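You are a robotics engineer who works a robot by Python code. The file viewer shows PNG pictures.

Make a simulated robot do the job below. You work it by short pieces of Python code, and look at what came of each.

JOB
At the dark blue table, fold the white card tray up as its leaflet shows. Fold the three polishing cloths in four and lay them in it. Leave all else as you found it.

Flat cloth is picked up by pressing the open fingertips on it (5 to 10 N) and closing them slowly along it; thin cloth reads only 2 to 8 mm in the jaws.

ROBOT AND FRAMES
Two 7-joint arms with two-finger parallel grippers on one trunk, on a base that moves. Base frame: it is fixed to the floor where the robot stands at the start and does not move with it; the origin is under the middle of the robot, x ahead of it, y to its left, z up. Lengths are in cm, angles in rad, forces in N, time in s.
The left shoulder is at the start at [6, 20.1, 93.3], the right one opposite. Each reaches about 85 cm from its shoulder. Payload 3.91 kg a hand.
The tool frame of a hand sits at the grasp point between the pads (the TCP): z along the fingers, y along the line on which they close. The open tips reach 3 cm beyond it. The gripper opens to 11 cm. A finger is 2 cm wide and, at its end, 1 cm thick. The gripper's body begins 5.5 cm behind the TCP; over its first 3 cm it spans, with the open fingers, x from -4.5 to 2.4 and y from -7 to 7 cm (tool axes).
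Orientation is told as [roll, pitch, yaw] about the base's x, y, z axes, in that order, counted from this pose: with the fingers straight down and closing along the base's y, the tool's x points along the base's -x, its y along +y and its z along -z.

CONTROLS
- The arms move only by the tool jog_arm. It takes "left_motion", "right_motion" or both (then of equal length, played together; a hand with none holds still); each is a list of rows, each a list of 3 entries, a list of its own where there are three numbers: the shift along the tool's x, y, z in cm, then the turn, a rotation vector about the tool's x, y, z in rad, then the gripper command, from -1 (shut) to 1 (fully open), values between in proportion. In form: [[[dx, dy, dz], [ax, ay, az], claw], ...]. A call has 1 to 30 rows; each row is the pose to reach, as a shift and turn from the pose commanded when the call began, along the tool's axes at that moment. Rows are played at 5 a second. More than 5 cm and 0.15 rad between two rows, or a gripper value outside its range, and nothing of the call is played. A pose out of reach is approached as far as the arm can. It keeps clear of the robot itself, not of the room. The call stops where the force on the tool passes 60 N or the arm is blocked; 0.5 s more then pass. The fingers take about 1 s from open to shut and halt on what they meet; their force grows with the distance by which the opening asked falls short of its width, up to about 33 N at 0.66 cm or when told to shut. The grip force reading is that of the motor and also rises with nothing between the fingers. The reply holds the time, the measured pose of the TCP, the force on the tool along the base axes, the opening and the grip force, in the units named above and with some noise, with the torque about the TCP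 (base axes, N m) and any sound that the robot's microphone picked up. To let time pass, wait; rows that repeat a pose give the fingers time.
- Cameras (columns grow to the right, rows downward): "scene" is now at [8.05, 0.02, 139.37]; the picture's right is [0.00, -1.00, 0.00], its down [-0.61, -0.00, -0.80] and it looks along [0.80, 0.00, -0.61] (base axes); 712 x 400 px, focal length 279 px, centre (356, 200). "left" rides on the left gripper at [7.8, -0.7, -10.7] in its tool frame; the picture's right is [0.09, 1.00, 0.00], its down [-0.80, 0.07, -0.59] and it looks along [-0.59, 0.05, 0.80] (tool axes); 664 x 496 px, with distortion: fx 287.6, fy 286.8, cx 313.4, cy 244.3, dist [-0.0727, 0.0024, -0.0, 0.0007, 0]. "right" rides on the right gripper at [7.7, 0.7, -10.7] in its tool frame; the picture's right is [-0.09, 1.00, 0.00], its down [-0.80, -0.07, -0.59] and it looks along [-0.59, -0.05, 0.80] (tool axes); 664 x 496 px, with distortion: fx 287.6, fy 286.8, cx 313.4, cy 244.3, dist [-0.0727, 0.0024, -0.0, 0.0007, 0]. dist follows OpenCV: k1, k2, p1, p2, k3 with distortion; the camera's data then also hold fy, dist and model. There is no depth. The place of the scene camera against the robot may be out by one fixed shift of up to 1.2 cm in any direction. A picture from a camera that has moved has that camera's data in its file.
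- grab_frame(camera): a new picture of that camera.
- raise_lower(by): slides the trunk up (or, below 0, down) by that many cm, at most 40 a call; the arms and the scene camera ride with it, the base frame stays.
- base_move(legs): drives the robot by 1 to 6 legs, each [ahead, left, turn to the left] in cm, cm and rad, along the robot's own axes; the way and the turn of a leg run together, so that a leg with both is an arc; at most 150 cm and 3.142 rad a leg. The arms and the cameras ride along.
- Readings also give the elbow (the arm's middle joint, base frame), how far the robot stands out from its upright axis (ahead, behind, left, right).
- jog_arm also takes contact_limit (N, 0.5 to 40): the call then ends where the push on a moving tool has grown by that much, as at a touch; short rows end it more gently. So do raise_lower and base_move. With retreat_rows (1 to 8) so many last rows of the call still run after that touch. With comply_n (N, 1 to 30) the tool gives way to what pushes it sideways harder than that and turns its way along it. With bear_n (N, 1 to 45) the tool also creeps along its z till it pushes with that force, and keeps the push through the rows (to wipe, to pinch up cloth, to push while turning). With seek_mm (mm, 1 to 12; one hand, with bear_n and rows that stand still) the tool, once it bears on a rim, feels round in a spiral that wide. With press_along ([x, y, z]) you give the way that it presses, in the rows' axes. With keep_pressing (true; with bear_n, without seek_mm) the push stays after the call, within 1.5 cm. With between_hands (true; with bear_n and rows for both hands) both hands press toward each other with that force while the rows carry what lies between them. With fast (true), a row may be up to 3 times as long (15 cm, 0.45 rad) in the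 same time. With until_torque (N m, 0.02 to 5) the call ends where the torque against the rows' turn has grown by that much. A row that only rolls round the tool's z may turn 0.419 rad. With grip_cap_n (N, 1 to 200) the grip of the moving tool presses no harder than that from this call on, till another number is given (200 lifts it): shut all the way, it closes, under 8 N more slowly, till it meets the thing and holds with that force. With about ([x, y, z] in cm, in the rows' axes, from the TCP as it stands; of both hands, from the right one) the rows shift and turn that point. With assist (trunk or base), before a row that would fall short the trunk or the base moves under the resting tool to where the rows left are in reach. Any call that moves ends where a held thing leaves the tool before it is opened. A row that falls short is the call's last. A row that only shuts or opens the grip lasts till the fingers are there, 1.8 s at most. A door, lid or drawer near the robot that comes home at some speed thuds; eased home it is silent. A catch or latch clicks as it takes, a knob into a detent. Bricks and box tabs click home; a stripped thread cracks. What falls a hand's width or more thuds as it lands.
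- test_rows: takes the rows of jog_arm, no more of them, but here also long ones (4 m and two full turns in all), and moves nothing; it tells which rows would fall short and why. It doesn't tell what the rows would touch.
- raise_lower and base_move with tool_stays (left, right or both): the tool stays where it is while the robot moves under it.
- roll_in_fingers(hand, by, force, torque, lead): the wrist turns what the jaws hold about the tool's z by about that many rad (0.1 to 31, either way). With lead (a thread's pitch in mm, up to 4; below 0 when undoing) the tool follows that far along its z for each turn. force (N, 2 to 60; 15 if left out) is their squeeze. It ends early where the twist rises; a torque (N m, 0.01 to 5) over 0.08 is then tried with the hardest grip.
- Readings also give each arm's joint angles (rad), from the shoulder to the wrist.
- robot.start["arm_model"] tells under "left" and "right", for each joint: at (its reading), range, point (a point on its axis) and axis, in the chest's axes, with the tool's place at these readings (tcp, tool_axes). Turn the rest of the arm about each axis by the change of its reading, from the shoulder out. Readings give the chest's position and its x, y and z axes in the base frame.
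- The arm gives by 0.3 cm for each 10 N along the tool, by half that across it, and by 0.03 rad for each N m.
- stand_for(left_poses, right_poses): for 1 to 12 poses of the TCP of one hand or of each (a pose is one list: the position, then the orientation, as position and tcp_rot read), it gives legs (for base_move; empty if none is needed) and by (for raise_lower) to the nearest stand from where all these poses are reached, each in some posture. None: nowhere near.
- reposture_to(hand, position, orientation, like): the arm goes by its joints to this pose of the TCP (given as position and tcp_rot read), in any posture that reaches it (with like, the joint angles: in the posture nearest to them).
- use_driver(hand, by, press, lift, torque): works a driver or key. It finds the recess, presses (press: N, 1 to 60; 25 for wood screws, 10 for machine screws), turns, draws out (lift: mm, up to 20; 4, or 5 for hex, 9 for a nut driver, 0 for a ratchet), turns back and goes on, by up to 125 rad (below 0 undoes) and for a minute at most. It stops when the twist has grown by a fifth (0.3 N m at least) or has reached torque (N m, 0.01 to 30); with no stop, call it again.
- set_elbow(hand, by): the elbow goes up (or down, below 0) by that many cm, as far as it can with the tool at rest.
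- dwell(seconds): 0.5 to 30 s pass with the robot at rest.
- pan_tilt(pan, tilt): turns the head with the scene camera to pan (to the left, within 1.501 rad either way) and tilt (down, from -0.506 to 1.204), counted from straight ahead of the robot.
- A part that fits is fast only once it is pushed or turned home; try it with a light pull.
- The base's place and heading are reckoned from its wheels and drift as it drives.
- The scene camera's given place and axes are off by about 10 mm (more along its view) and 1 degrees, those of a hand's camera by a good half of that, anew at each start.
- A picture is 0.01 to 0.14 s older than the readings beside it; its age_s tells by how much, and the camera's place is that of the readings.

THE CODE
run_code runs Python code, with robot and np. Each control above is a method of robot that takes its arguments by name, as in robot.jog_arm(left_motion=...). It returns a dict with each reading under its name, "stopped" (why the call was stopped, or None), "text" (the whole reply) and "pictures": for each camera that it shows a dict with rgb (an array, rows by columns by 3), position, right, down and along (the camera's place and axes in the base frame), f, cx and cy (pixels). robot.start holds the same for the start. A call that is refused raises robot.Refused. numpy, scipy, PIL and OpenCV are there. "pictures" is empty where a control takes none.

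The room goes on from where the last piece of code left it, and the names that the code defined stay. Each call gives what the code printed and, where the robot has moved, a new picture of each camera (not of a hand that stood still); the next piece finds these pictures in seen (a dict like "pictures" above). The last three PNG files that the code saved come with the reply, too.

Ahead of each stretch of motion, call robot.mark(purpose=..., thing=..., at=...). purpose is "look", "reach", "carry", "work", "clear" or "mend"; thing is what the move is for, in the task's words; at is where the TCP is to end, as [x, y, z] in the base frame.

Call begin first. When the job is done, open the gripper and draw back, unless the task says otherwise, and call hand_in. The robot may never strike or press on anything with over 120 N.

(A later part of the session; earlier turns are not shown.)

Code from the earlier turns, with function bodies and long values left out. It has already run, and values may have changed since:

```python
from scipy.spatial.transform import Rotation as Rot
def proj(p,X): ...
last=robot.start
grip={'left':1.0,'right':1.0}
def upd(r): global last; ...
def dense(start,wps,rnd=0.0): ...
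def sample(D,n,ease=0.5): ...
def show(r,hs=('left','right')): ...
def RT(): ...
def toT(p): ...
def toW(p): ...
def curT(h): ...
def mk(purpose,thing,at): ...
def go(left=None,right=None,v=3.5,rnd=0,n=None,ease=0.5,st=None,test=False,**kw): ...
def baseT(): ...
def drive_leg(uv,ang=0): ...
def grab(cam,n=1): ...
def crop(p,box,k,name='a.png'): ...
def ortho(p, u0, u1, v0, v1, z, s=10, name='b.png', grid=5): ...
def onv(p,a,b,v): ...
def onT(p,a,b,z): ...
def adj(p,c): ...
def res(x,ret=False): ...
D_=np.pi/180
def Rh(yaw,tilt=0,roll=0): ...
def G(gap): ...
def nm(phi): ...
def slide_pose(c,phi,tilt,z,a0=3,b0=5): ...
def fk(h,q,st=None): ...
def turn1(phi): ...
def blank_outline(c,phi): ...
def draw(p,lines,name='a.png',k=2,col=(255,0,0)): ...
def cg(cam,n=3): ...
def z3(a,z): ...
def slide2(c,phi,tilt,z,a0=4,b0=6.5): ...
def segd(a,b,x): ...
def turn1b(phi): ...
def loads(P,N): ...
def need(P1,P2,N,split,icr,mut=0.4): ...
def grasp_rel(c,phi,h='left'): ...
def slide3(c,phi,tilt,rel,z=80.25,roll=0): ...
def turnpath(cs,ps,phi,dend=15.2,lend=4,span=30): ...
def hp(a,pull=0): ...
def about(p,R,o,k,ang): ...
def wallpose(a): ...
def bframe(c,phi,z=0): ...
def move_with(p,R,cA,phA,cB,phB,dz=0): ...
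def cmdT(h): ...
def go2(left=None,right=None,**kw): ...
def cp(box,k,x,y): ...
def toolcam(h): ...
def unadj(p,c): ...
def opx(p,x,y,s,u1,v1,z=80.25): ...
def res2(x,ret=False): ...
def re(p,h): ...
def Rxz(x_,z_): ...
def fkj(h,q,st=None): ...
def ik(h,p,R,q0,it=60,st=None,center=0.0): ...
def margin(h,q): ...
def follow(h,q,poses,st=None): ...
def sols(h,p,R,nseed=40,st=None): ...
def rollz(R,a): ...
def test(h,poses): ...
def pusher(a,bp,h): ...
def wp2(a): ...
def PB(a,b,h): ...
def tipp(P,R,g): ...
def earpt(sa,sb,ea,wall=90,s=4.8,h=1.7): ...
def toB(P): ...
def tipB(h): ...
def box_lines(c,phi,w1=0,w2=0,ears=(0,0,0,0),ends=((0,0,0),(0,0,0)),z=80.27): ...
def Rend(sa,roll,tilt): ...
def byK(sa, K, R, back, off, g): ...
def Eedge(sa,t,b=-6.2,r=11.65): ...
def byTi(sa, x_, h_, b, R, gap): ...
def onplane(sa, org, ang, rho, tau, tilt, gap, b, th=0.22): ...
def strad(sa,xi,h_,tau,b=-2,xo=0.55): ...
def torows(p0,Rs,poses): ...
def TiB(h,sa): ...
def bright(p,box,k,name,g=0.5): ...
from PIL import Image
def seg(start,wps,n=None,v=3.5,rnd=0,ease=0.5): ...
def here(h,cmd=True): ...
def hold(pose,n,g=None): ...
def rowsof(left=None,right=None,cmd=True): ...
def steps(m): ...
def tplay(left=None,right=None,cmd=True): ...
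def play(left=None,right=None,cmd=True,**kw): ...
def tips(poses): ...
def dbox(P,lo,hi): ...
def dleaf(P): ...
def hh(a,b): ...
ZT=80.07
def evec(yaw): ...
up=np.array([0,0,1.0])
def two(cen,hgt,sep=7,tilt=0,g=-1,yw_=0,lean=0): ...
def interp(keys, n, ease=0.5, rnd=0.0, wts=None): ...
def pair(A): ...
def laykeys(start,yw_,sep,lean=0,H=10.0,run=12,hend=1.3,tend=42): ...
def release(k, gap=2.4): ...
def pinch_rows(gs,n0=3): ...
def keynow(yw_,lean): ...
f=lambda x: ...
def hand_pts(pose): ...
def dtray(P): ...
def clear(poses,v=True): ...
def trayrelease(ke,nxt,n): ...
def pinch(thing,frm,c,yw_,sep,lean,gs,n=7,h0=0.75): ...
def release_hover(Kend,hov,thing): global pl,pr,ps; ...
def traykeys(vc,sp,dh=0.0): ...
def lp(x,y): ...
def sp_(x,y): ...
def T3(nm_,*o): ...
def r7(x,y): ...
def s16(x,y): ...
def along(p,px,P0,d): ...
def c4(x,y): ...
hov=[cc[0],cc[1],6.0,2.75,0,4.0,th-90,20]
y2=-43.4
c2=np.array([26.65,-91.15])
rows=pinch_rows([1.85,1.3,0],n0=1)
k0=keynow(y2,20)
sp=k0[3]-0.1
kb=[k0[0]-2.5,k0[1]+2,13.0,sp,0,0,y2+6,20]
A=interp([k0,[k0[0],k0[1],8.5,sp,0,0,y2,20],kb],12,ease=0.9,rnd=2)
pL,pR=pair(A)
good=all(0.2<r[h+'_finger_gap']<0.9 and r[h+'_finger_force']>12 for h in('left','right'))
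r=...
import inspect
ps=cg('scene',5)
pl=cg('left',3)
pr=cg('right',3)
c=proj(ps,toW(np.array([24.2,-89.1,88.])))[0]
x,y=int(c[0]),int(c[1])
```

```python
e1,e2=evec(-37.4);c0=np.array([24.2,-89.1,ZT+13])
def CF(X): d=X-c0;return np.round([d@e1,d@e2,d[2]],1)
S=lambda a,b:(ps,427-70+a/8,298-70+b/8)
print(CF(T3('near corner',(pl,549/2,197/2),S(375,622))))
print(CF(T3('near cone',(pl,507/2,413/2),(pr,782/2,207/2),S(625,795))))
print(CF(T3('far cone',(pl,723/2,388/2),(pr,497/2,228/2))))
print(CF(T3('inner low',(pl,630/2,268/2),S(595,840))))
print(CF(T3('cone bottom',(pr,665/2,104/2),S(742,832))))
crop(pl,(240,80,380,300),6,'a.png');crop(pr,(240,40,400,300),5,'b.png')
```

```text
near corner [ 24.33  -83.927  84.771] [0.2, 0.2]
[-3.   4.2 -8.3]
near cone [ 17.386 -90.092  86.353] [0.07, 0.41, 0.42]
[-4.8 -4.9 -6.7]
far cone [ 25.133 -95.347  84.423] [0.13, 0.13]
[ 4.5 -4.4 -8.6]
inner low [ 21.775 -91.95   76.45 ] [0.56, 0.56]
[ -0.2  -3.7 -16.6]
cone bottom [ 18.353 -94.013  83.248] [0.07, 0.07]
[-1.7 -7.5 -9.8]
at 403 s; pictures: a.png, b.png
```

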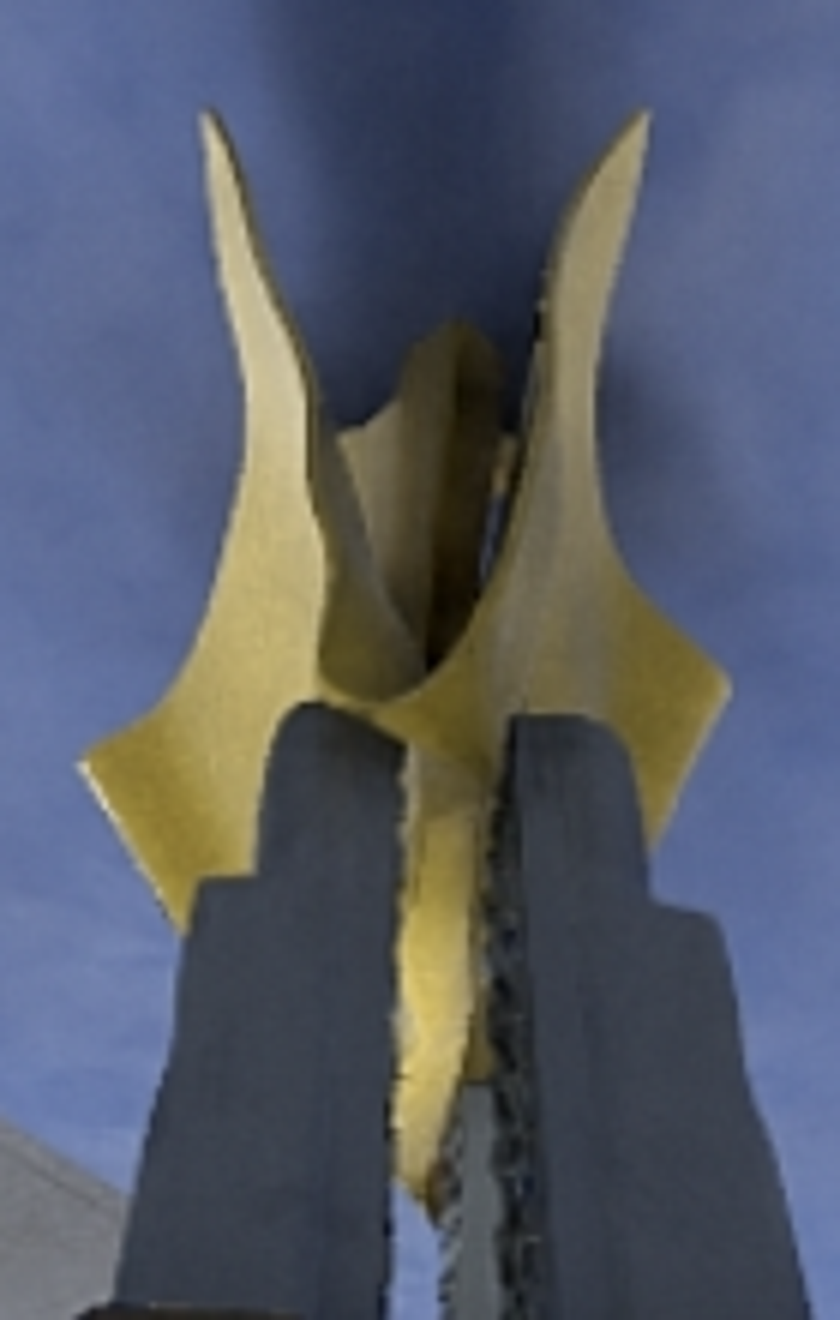

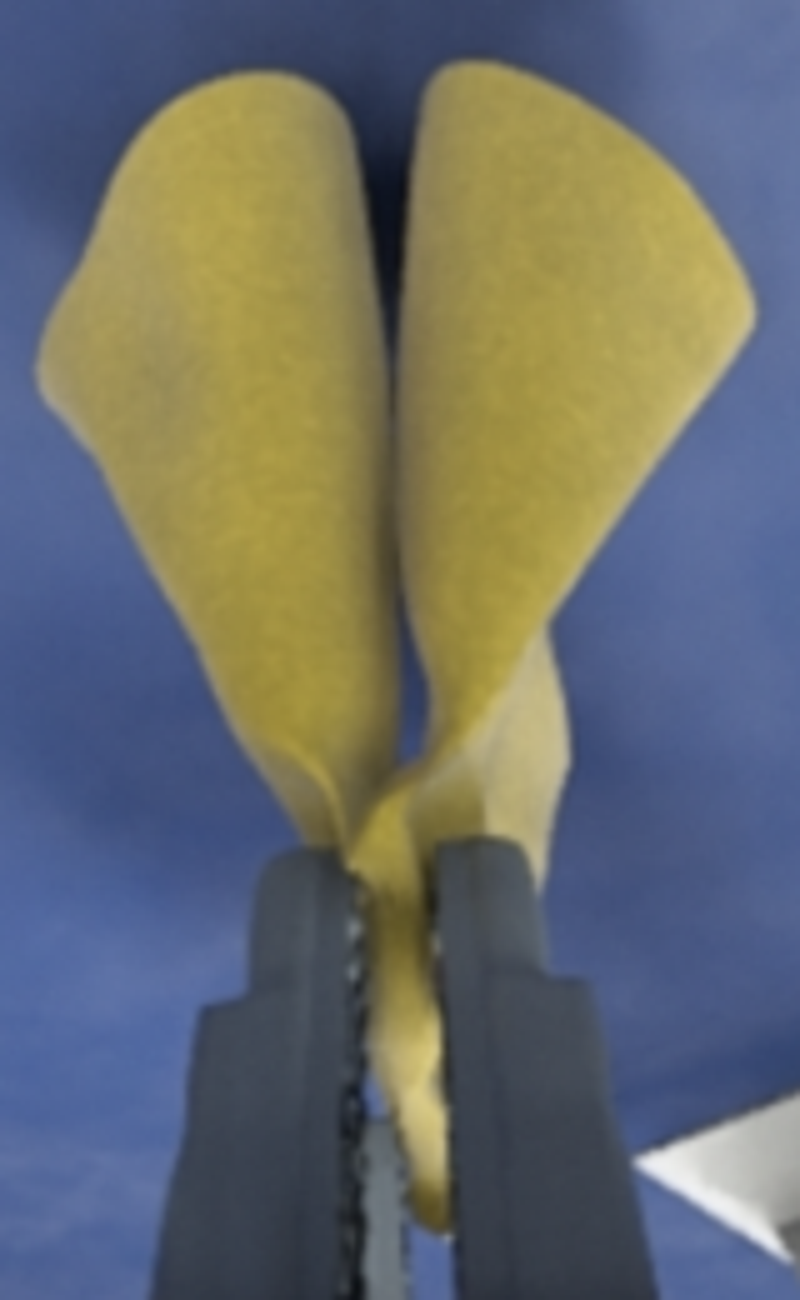

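```python
C=c0-4.8*e2+0.5*up
print('inner ridge end',[CF(x) for x in along(pl,(240+462/6,80+322/6),C,10.3)])
print('inner corner L',[CF(x) for x in along(pl,(240+338/6,80+432/6),C,14.3)],[CF(x) for x in along(pl,(240+510/6,80+436/6),C,14.3)])
print(CF(T3('inner corner',(pl,240+338/6,80+432/6),S(595,840))))
def rollpair(cen,hgt,yw_,phi,phiR=None,gl=-1,gr=-1,adv=0,sep=2.47):
    # the pair turned about e1 so that the left hand goes down; centre of turn = right tips
    a,b=evec(yw_);L,R_=two(cen,hgt,sep,0,-1,yw_,20);piv=R_[0]+3*R_[1][:,2]
    Q=Rot.from_rotvec(-a*phi*D_).as_matrix();QR=Rot.from_rotvec(-a*(phi if phiR is None else phiR)*D_).as_matrix()
    RL=Q@L[1]
    return (piv+Q@(L[0]-piv)+adv*RL[:,2],RL,gl),(piv+QR@(R_[0]-piv),QR@R_[1],gr)
for yw_ in(-10,10,30,45,60):
  for cen in((22,-92),(20,-85),(28,-95)):
    a,b=rollpair(cen,24,yw_,75)
    m=rowsof([a],[b],cmd=True)
    t=robot.test_rows(**m)['text']
    print(yw_,cen,np.round(clear([a],False),1),t[:260].replace('\n',' | '))
print(a[0],a[1][:,2],b[0],b[1][:,2])
```

```text
inner ridge end [array([-0. ,  3.7, -5.4]), array([-0. ,  3.7, -5.4])]
inner corner L [array([ -1.5,  -4.4, -13.7]), array([-0.9,  9.2,  3.5])] [array([  1.3,  -4.2, -13.7]), array([-0.2,  9.2,  3.4])]
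inner corner [ 20.265 -91.117  79.362] [0.5, 0.5]
[ -1.9  -4.  -13.7]
-10 (22, -92) [[ 8.5 17.5  6.6 13.8]] every row is in reach
-10 (20, -85) [[ 8.5 17.5  0.3  9.2]] every row is in reach
-10 (28, -95) [[ 8.5 17.5  8.7 18.7]] every row is in reach
10 (22, -92) [[ 8.5 17.5  7.  12.1]] every row is in reach
10 (20, -85) [[ 8.5 17.5  5.1  7.6]] every row is in reach
10 (28, -95) [[ 8.5 17.5  8.7 15.9]] every row is in reach
30 (22, -92) [[ 8.5 17.5 13.  13.8]] every row is in reach
30 (20, -85) [[ 8.5 17.5 11.5  8.8]] every row is in reach
30 (28, -95) [[ 8.5 17.5 11.8 16.4]] every row is in reach
45 (22, -92) [[ 8.5 17.5 18.5 16.4]] every row is in reach
45 (20, -85) [[ 8.5 17.5 13.2 10.9]] every row is in reach
45 (28, -95) [[ 8.5 17.5 16.8 18.9]] every row is in reach
60 (22, -92) [[ 8.5 17.5 20.6 20.1]] every row is in reach
60 (20, -85) [[ 8.5 17.5 15.5 14.3]] every row is in reach
60 (28, -95) [[ 8.5 17.5 22.  22.7]] every row is in reach
[ 26.444 -94.101  99.037] [ 0.863 -0.498  0.087] [ 28.011 -95.006 105.791] [ 0.709 -0.41  -0.574]
at 403 s; pictures: scene
```

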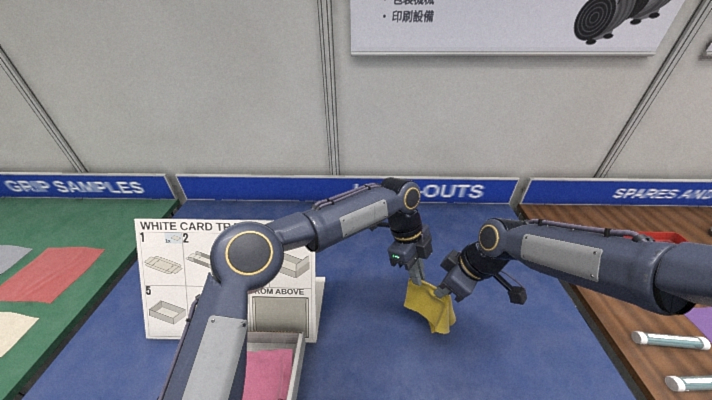

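```python
KR=[[24.2,-89.1,13,2.47,0,0,-37.4,20],[23.5,-89.6,17.5,2.47,3,0,-22,20],[21.3,-91.2,22,2.47,32,0,8,20],[20,-92,24,2.47,75,0,22,20]]
A=interp(KR,26,0.6,2.0)
PP=[rollpair(k[:2],k[2],k[6],k[4]) for k in A];pL=[x[0] for x in PP];pR=[x[1] for x in PP]
clear(pL);clear(pR)
print(here('left')[0],pL[0][0],here('right')[0],pR[0][0])
if tplay(left=pL,right=pR):
    mk('mend','yellow polishing cloth (tip the fold so that the inner half swings back in)',pL[-1][0]);r=play(left=pL,right=pR)
    ps=cg('scene',5);pl=cg('left',3);pr=cg('right',3)
    c=proj(ps,toW(np.array([20.5,-94,97.])))[0];print(c)
    x,y=int(c[0]),int(c[1])
    crop(ps,(x-70,y-70,x+70,y+60),8,'a.png')
    crop(pl,(200,0,440,320),4,'b.png');crop(pr,(200,0,440,320),4,'c.png')
```

```text
body-table 8.5  fingers-table 13.0  leaflet 10.3  tray 12.8 [25  0 10 25]
body-table 20.6  fingers-table 13.0  leaflet 21.4  tray 31.0 [ 0  0 25 25]
[ 26.326 -86.19   95.84 ] [ 26.207 -86.307  96.246] [ 22.087 -91.836  95.84 ] [ 22.089 -91.958  96.278]
{'left_motion': (26, np.float64(0.76), np.float64(0.096)), 'right_motion': (26, np.float64(0.81), np.float64(0.096))}
every row is in reach
t 408.3 stopped: None
  left T [ 19.306 -90.31   99.02 ] rpyT [-3.128 -1.484  1.947] F [ 0.593 -0.478  1.3  ] gap 0.23 32.7 q [0.283, 1.407, 0.97, 1.944, -0.693, -0.564, -0.881]
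  right T [ 20.037 -91.927 105.74 ] rpyT [-0.     0.965  1.952] F [-0.455  0.231 -2.2  ] gap 0.8 24.3 q [-0.372, 0.508, 0.222, 1.859, -1.281, 1.614, -0.864]
  > left joints allow a turn about the tool's z of: [3.84, -5.585]
  > right joints allow a turn about the tool's z of: [3.84, -2.094]
[459.791 289.965]
at 409 s; pictures: scene, right, left, a.png, b.png, c.png
```

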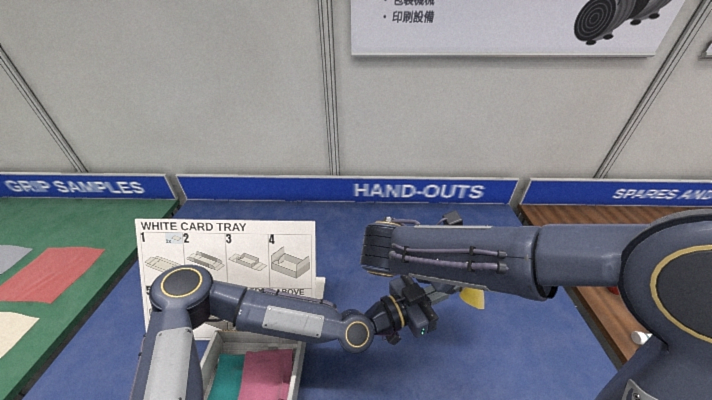

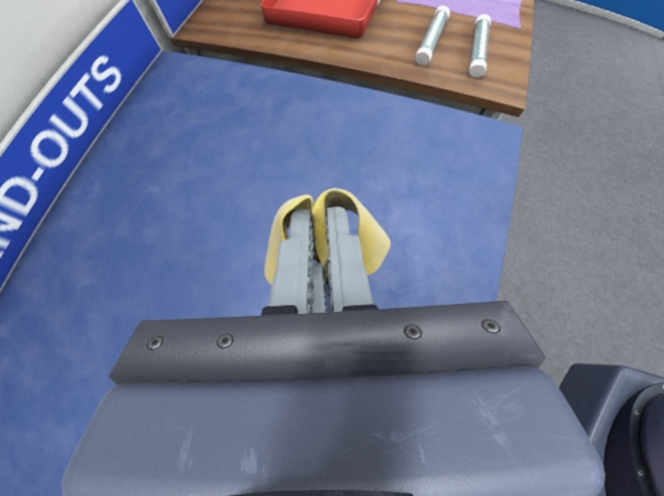

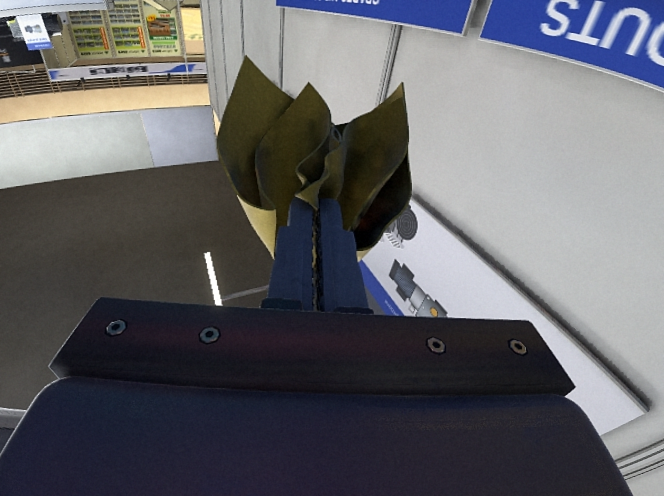

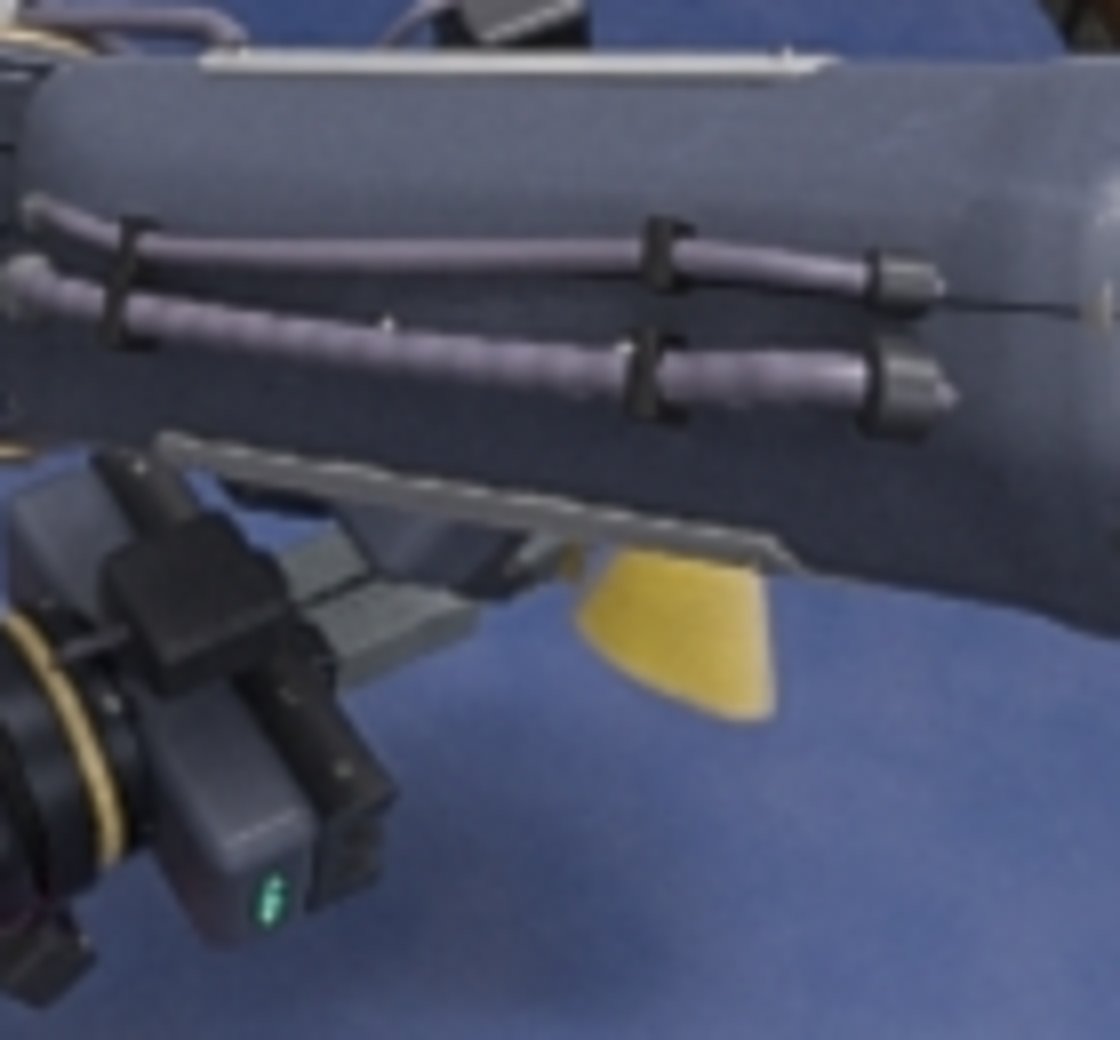

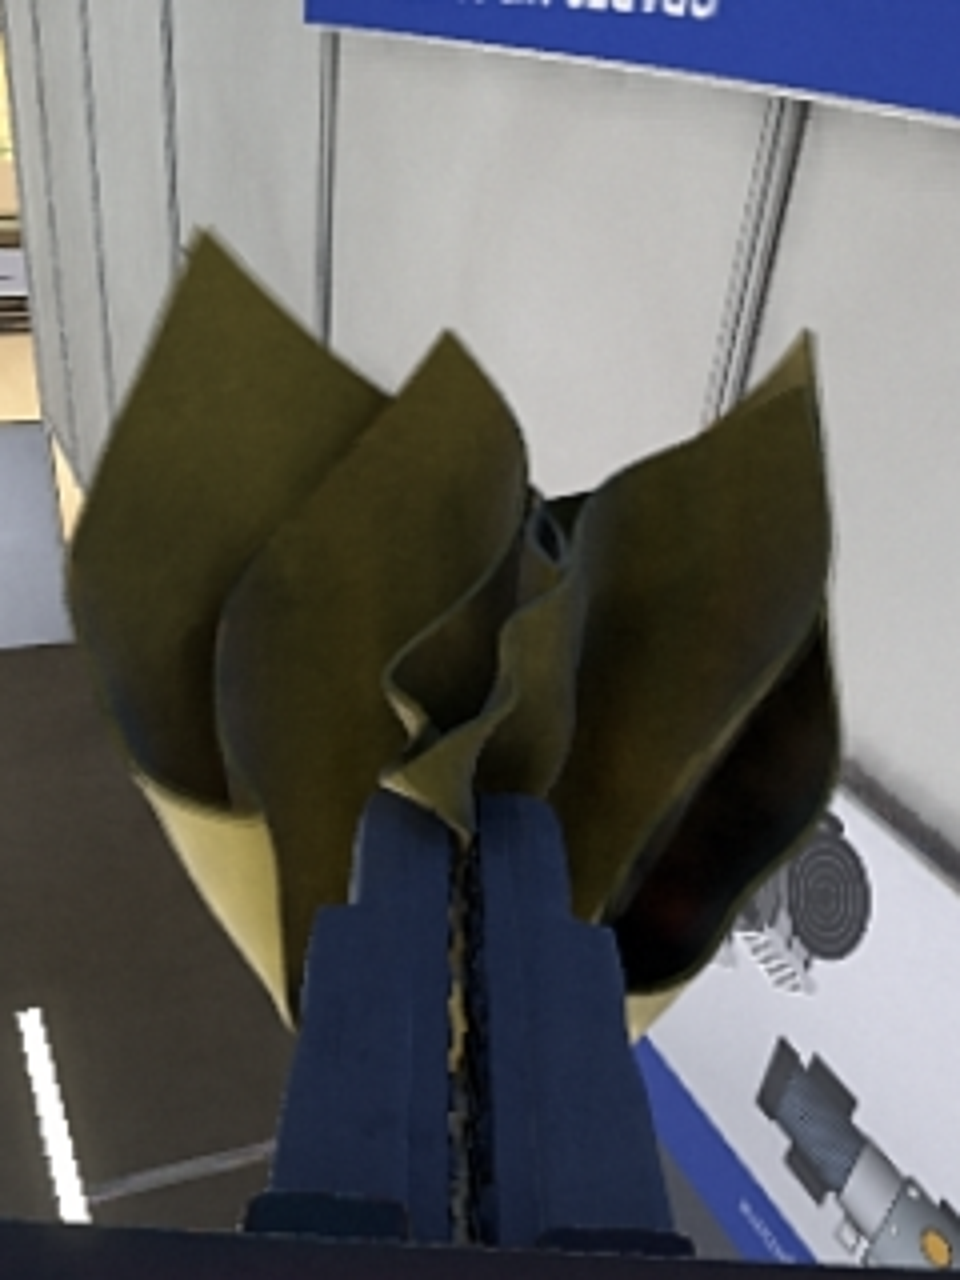

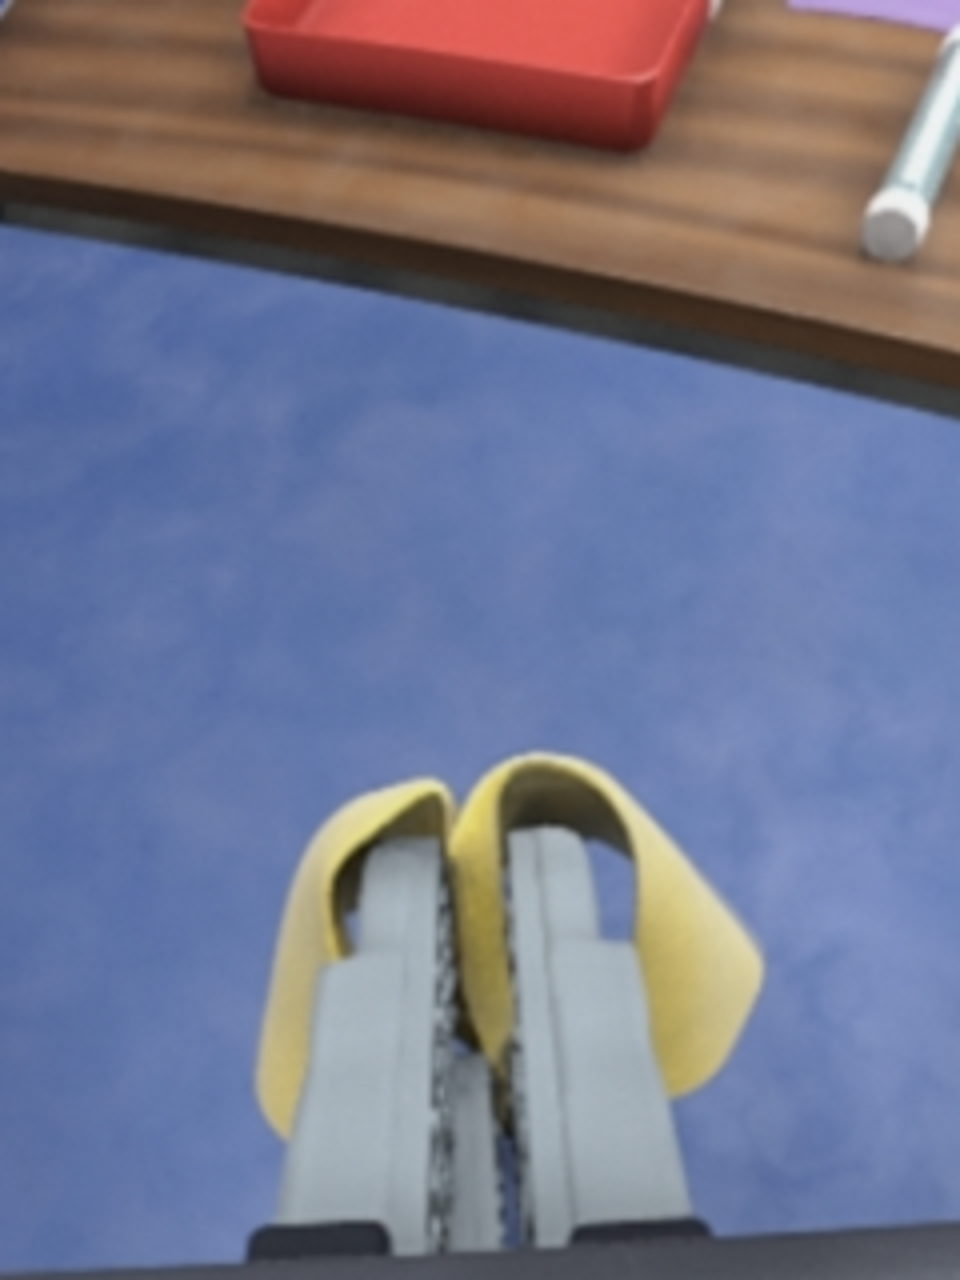

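```python
pl=cg('left',8)
im=np.clip((pl['rgb']/255.)**0.55*255,0,255).astype(np.uint8)
Image.fromarray(im).crop((260,90,380,230)).resize((1080,1260),Image.BICUBIC).save('a.png')
pLt,RLt=curT('left');pRt,RRt=curT('right')
tipR=pRt+3*RRt[:,2]
e1,e2=evec(22);Q=Rot.from_rotvec(-e1*75*D_).as_matrix()
C=tipR+Q@(-2.3*e2+0.5*up)
def LF(X): return np.round((X-pLt)@RLt,1)
print('C in left tool',LF(C),'tipR',LF(tipR))
for nm_,px,d in(('inner ridge end',(200+555/4,565/4),10.4),('outer ridge end',(200+420/4,785/4),10.4),('near outer corner',(200+447/4,330/4),14),('near inner',(200+203/4,230/4),14),('far inner',(200+805/4,330/4),14)):
    print(nm_,[LF(x) for x in along(pl,px,C,d)])
```

```text
C in left tool [-7.  0.  5.] tipR [-4.6  0.   4.7]
inner ridge end [array([ 1.7,  1.6, 10.5]), array([3.4, 1. , 4.6])]
outer ridge end [array([-5.1, -0.3, 15.2]), array([ 2.3, -0.6,  0.3])]
near outer corner [array([ 5.1, -0.6, 12. ]), array([ 6.4, -0.6,  0.7])]
near inner [array([ 6.7, -3.4,  5.1]), array([ 6.7, -3.4,  5.1])]
far inner [array([6.1, 4.3, 7.8]), array([6.5, 2.8, 2.3])]
at 409 s; pictures: a.png
```

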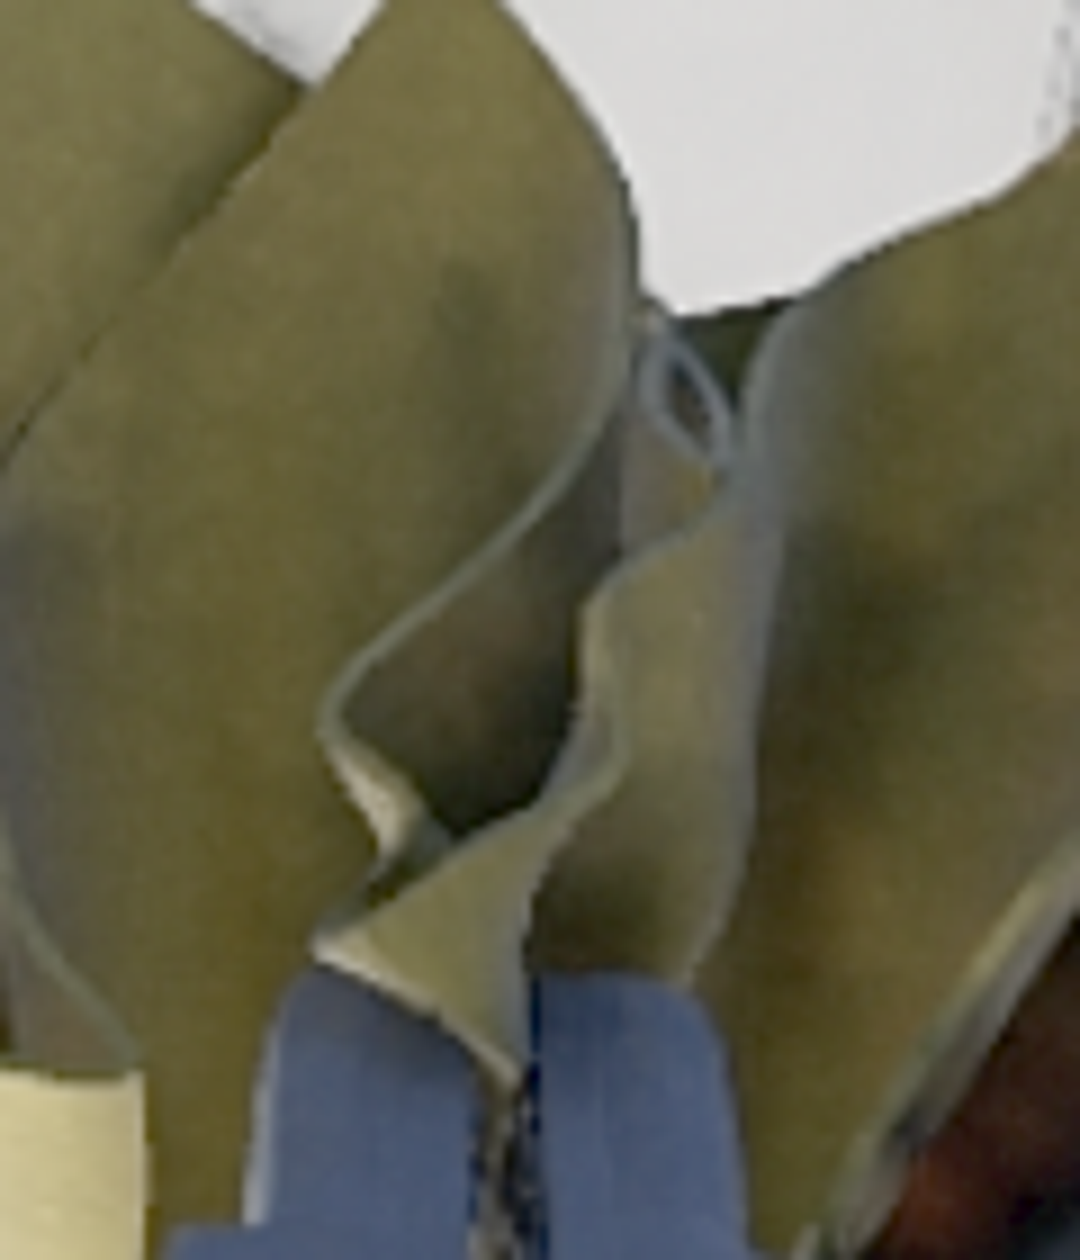

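```python
KR=[[20,-92,24,2.47,75,0,22,20],[20,-92,32,2.47,103,0,22,20]]
A=interp(KR,11,0.7,0)
PP=[rollpair(k[:2],k[2],k[6],k[4]) for k in A];pL=[x[0] for x in PP];pR=[x[1] for x in PP]
clear(pL);clear(pR)
print('left wrist',pL[-1][0]-27*pL[-1][1][:,2],'right wrist',pR[-1][0]-27*pR[-1][1][:,2],'elbows',toT(last['left_elbow']),toT(last['right_elbow']))
if tplay(left=pL,right=pR):
    mk('mend','yellow polishing cloth (tip the fold so that the inner half swings back in)',pL[-1][0]);r=play(left=pL,right=pR)
    ps=cg('scene',5);pl=cg('left',6);pr=cg('right',3)
    im=np.clip((pl['rgb']/255.)**0.6*255,0,255).astype(np.uint8)
    Image.fromarray(im).crop((190,40,450,340)).resize((1170,1350),Image.BICUBIC).save('a.png')
    crop(pr,(200,100,440,340),4,'c.png')
```

```text
body-table 8.5  fingers-table 17.6  leaflet 11.5  tray 12.9 [0 0 1 0]
body-table 25.3  fingers-table 23.5  leaflet 19.5  tray 27.6 [ 0  0 10 10]
left wrist [ 11.916 -71.992  90.917] right wrist [  9.771 -66.682 115.726] elbows [ 12.815 -41.388 105.5  ] [ -3.828 -96.751 133.4  ]
{'left_motion': (11, np.float64(0.91), np.float64(0.062)), 'right_motion': (11, np.float64(0.84), np.float64(0.062))}
every row is in reach
t 411.9 stopped: None
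  left T [ 20.449 -92.977 105.67 ] rpyT [ 3.14  -0.995  1.949] F [0.643 0.443 1.5  ] gap 0.23 33.1 q [0.267, 1.749, 1.173, 1.723, -1.361, -0.668, -0.578]
  right T [ 19.848 -91.562 112.45 ] rpyT [0.035 1.45  1.998] F [-0.181  0.466 -2.   ] gap 0.8 24.0 q [-0.658, 0.578, -0.044, 1.88, -1.513, 1.854, -0.838]
  > left joints allow a turn about the tool's z of: [2.793, -3.665]
  > right joints allow a turn about the tool's z of: [3.84, -2.094]
at 412 s; pictures: scene, right, left, a.png, c.png
```

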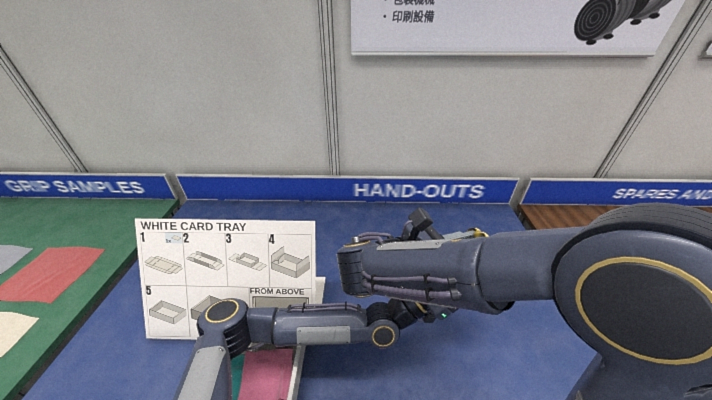

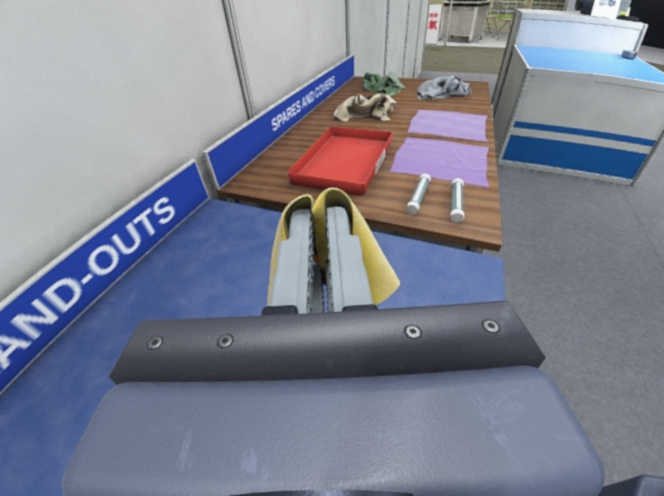

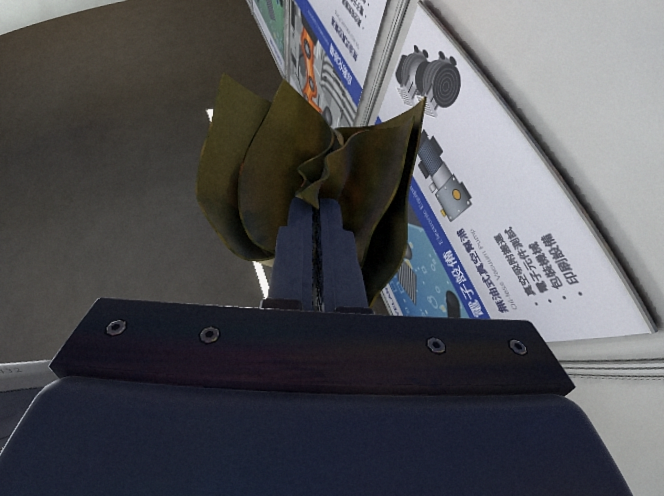

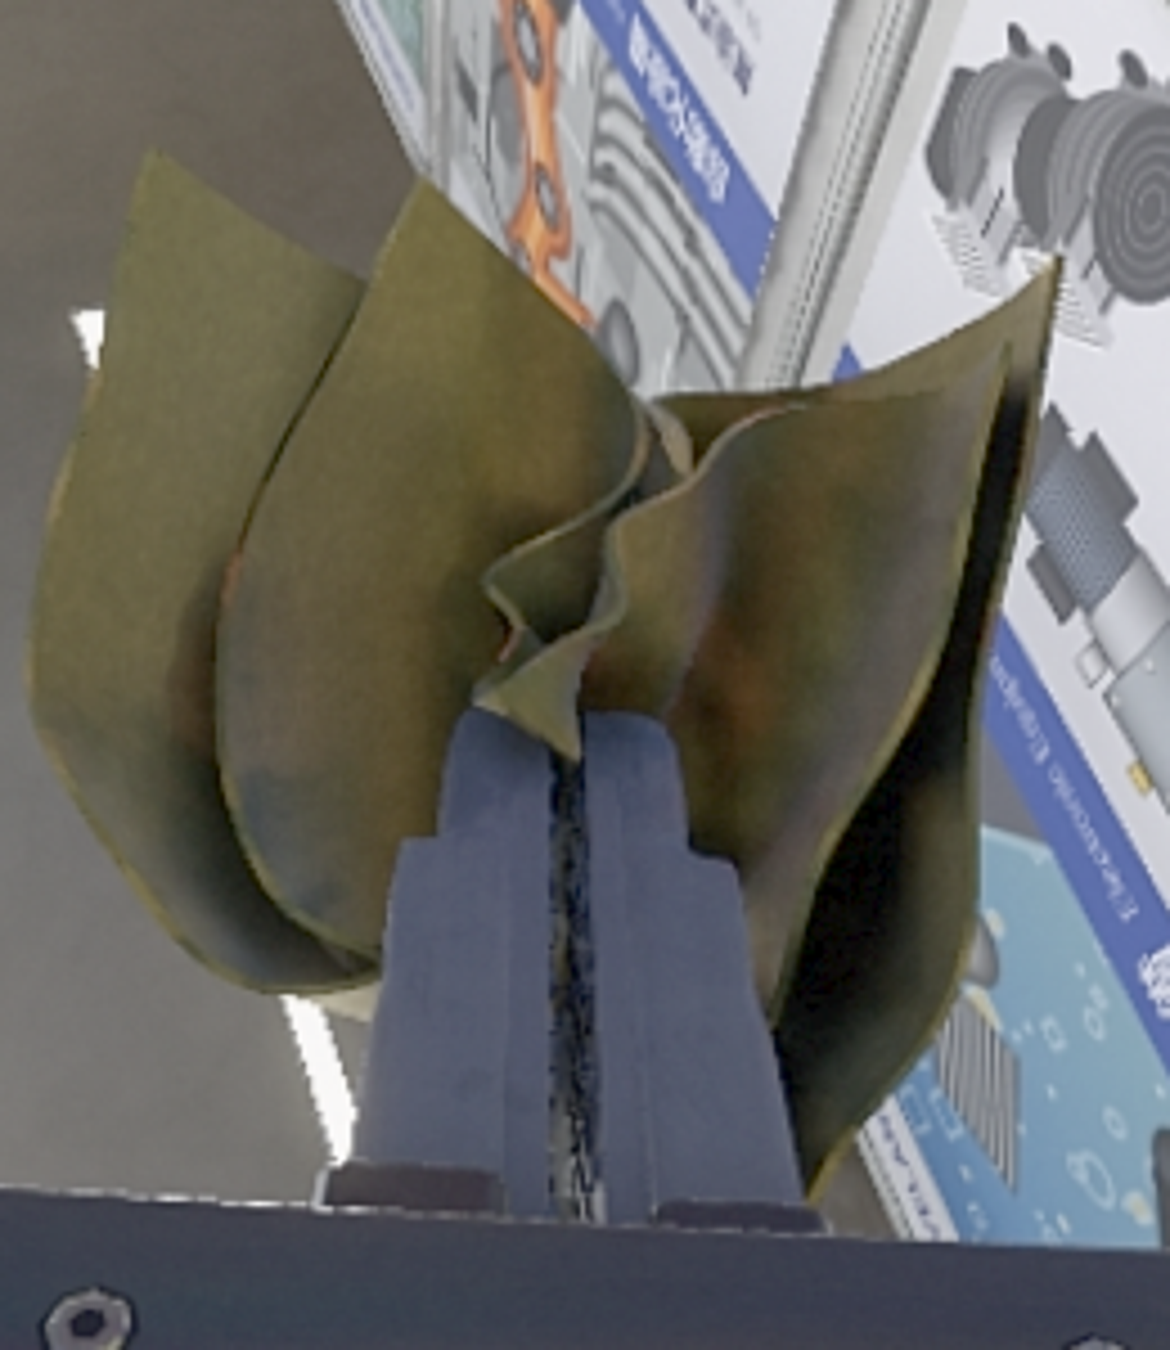

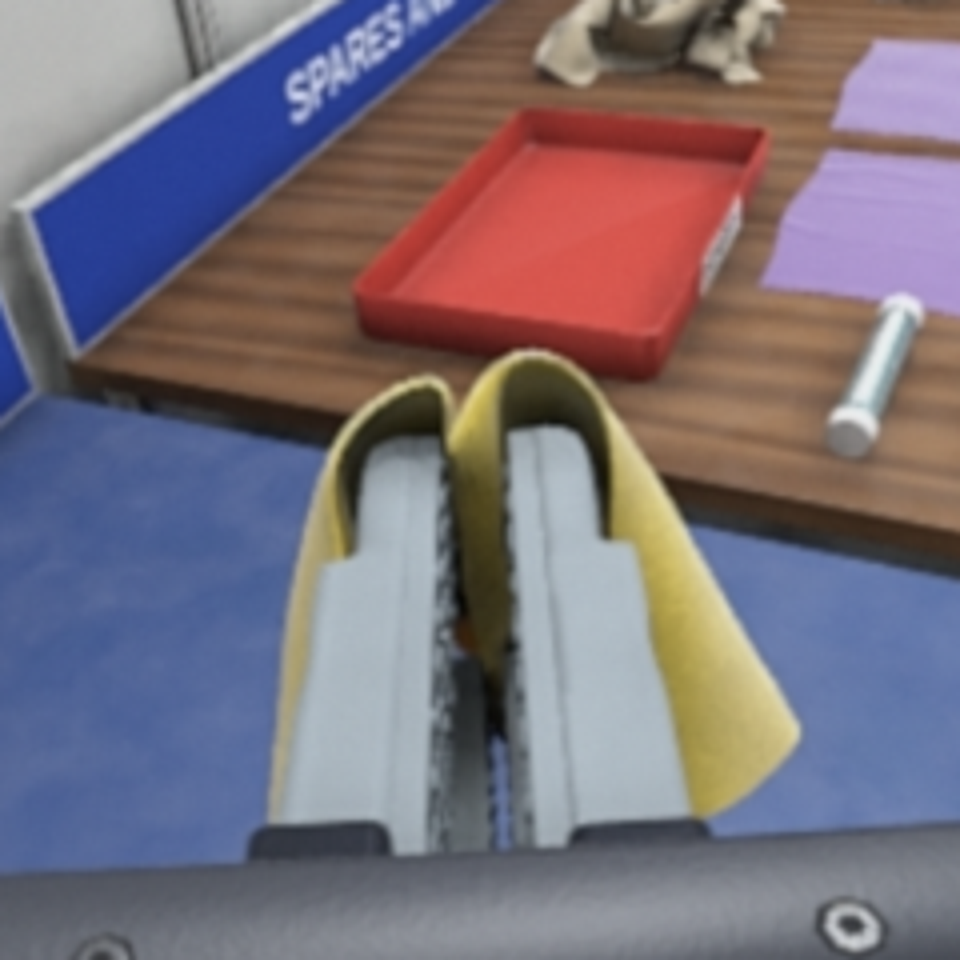

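```python
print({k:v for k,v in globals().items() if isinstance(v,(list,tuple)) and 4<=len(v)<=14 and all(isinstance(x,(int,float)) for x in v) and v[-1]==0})
e1,e2=evec(22)
L0=here('left');R0=here('right')
KR=[[20,-92,32,2.47,103,0,22,20],[21,-95.5,31,2.47,55,0,22,20],[22,-98,26,2.47,-25,0,22,20]]
A=interp(KR,25,0.5,1.5)
pR=hold(R0,4)+[rollpair(k[:2],k[2],k[6],k[4])[1] for k in A]
Lf=tipp(np.array([22,-98,ZT+26])+13*e2-11*up,Rh(-90+22,72),G(3.5))
l1=(L0[0]-3.5*L0[1][:,2],L0[1],G(3.2))
pL=hold(L0,3,G(3.0))+seg((L0[0],L0[1],G(3.0)),[l1,Lf],n=20,rnd=1.0)
pL=pL+[pL[-1]]*(len(pR)-len(pL))
clear(pL);clear(pR);print('hand-hand',np.round([hh(a,b) for a,b in zip(pL,pR)],1))
print('left wrist',pL[-1][0]-27*pL[-1][1][:,2]);tplay(left=pL,right=pR)
```

```text
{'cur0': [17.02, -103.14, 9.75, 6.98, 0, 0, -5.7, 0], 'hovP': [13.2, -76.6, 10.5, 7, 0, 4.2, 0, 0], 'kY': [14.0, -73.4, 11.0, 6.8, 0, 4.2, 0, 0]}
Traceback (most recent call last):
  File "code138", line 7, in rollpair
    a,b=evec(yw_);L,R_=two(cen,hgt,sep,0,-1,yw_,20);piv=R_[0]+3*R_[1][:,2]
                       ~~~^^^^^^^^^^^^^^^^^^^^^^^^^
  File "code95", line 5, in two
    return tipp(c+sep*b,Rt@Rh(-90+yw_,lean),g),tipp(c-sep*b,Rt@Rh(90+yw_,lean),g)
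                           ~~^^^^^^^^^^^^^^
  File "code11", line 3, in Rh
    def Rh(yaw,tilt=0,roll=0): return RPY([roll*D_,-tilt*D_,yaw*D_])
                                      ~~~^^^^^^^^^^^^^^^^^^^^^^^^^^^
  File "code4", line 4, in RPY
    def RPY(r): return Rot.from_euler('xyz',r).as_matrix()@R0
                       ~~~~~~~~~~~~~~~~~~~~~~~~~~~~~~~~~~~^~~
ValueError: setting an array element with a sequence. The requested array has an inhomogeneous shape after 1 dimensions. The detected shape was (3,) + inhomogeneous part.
at 412 s; pictures: none, as the robot has not moved
```

```python
R0=np.diag([-1.,1.,-1.])
print(np.round(Rh(-90+22,123)-curT('left')[1],2))
Ls=here('left');Rs=here('right')
pR=hold(Rs,4)+[rollpair(k[:2],k[2],k[6],k[4])[1] for k in A]
Lf=tipp(np.array([22,-98,ZT+26])+13*e2-11*up,Rh(-90+22,72),G(3.5))
l1=(Ls[0]-3.5*Ls[1][:,2],Ls[1],G(3.2))
pL=hold(Ls,3,G(3.0))+seg((Ls[0],Ls[1],G(3.0)),[l1,Lf],n=20,rnd=1.0)
pL=pL+[pL[-1]]*(len(pR)-len(pL))
clear(pL);clear(pR);print('hand-hand',np.round([hh(a,b) for a,b in zip(pL,pR)],1))
print('left wrist',pL[-1][0]-27*pL[-1][1][:,2]);print(tplay(left=pL,right=pR))
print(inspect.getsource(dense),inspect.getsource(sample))
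```

```text
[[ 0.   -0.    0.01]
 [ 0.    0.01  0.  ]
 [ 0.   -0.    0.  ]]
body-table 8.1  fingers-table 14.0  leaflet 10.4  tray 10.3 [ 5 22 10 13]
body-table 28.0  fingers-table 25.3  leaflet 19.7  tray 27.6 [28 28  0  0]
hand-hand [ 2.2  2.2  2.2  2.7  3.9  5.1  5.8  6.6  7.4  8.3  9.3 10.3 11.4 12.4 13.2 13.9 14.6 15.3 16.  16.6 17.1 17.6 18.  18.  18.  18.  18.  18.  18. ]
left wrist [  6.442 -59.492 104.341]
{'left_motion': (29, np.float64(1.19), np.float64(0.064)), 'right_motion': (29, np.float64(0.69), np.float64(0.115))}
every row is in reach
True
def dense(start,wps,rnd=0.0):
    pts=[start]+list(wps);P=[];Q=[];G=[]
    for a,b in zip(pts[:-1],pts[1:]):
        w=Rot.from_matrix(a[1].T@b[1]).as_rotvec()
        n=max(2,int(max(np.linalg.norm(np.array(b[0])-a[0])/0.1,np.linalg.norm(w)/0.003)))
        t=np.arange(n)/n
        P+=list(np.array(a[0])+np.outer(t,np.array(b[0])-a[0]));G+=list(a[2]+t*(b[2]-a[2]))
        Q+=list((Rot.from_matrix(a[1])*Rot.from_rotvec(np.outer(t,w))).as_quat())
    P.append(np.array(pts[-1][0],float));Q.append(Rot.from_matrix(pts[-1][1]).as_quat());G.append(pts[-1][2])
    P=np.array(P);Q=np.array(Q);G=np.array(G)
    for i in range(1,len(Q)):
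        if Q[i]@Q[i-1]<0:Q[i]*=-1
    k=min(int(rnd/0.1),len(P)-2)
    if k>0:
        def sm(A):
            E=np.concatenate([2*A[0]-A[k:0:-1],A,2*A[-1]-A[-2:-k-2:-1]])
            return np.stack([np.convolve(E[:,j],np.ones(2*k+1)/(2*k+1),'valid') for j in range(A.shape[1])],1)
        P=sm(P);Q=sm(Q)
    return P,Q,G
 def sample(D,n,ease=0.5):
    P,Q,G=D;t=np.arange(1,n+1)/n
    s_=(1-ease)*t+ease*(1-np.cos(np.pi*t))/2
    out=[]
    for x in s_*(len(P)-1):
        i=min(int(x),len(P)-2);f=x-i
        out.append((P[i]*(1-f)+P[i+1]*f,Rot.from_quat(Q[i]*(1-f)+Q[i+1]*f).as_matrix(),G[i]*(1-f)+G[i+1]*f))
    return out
at 412 s; pictures: scene
```

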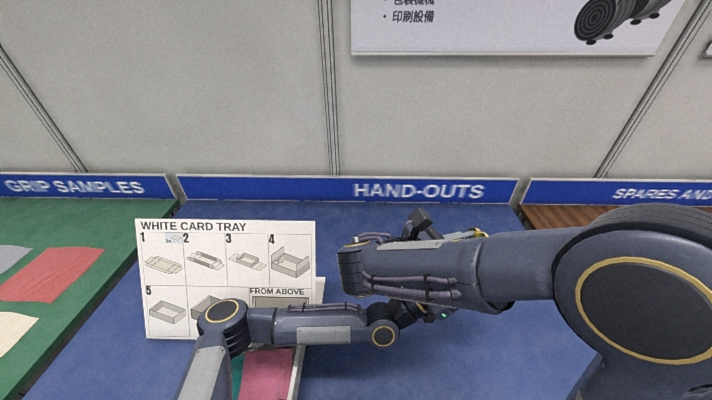

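```python
mk('mend','yellow polishing cloth (let it hang, to take it by its corners)',pL[-1][0]);r=play(left=pL,right=pR)
print('elbows',toT(last['left_elbow']),toT(last['right_elbow']))
def look(cT,half=70,zoom=8):
    global ps,pl,pr,SX,SY,SZ
    ps=cg('scene',5);pl=cg('left',4);pr=cg('right',4)
    c=proj(ps,toW(np.array(cT,float)))[0];SX,SY,SZ=int(c[0])-half,int(c[1])-half,zoom;print('scene crop origin',SX,SY,zoom)
    crop(ps,(SX,SY,SX+2*half,SY+2*half),zoom,'a.png')
    Image.fromarray(pl['rgb']).crop((100,0,560,330)).resize((1380,990),Image.BICUBIC).save('b.png')
    Image.fromarray(pr['rgb']).crop((100,0,560,330)).resize((1380,990),Image.BICUBIC).save('c.png')
S=lambda a,b:(ps,SX+(a+.5)/SZ-.5,SY+(b+.5)/SZ-.5)
Lp=lambda a,b:(pl,100+(a+.5)/3-.5,(b+.5)/3-.5)
Rp=lambda a,b:(pr,100+(a+.5)/3-.5,(b+.5)/3-.5)
look([21,-96,99])
```

```text
t 419.2 stopped: None
  left T [ 16.022 -83.419  95.96 ] rpyT [ 0.005 -1.262 -1.189] F [ 0.782  0.196 -0.1  ] gap 3.34 0.0 q [0.269, 0.988, 0.82, 2.162, -0.309, -0.41, -0.894]
  right T [  23.667 -102.289  108.22 ] rpyT [ 0.    -0.785  1.947] F [-0.112  0.343 -0.4  ] gap 0.78 23.8 q [0.337, 0.599, 0.049, 1.026, 0.276, 1.883, -2.152]
  > left joints allow a turn about the tool's z of: [4.014, -5.934]
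  > right joints allow a turn about the tool's z of: [5.411, -1.047]
elbows [  7.993 -38.584 118.4  ] [  -1.105 -107.794  127.6  ]
scene crop origin 400 212 8
at 420 s; pictures: scene, right, left, a.png, b.png, c.png
```

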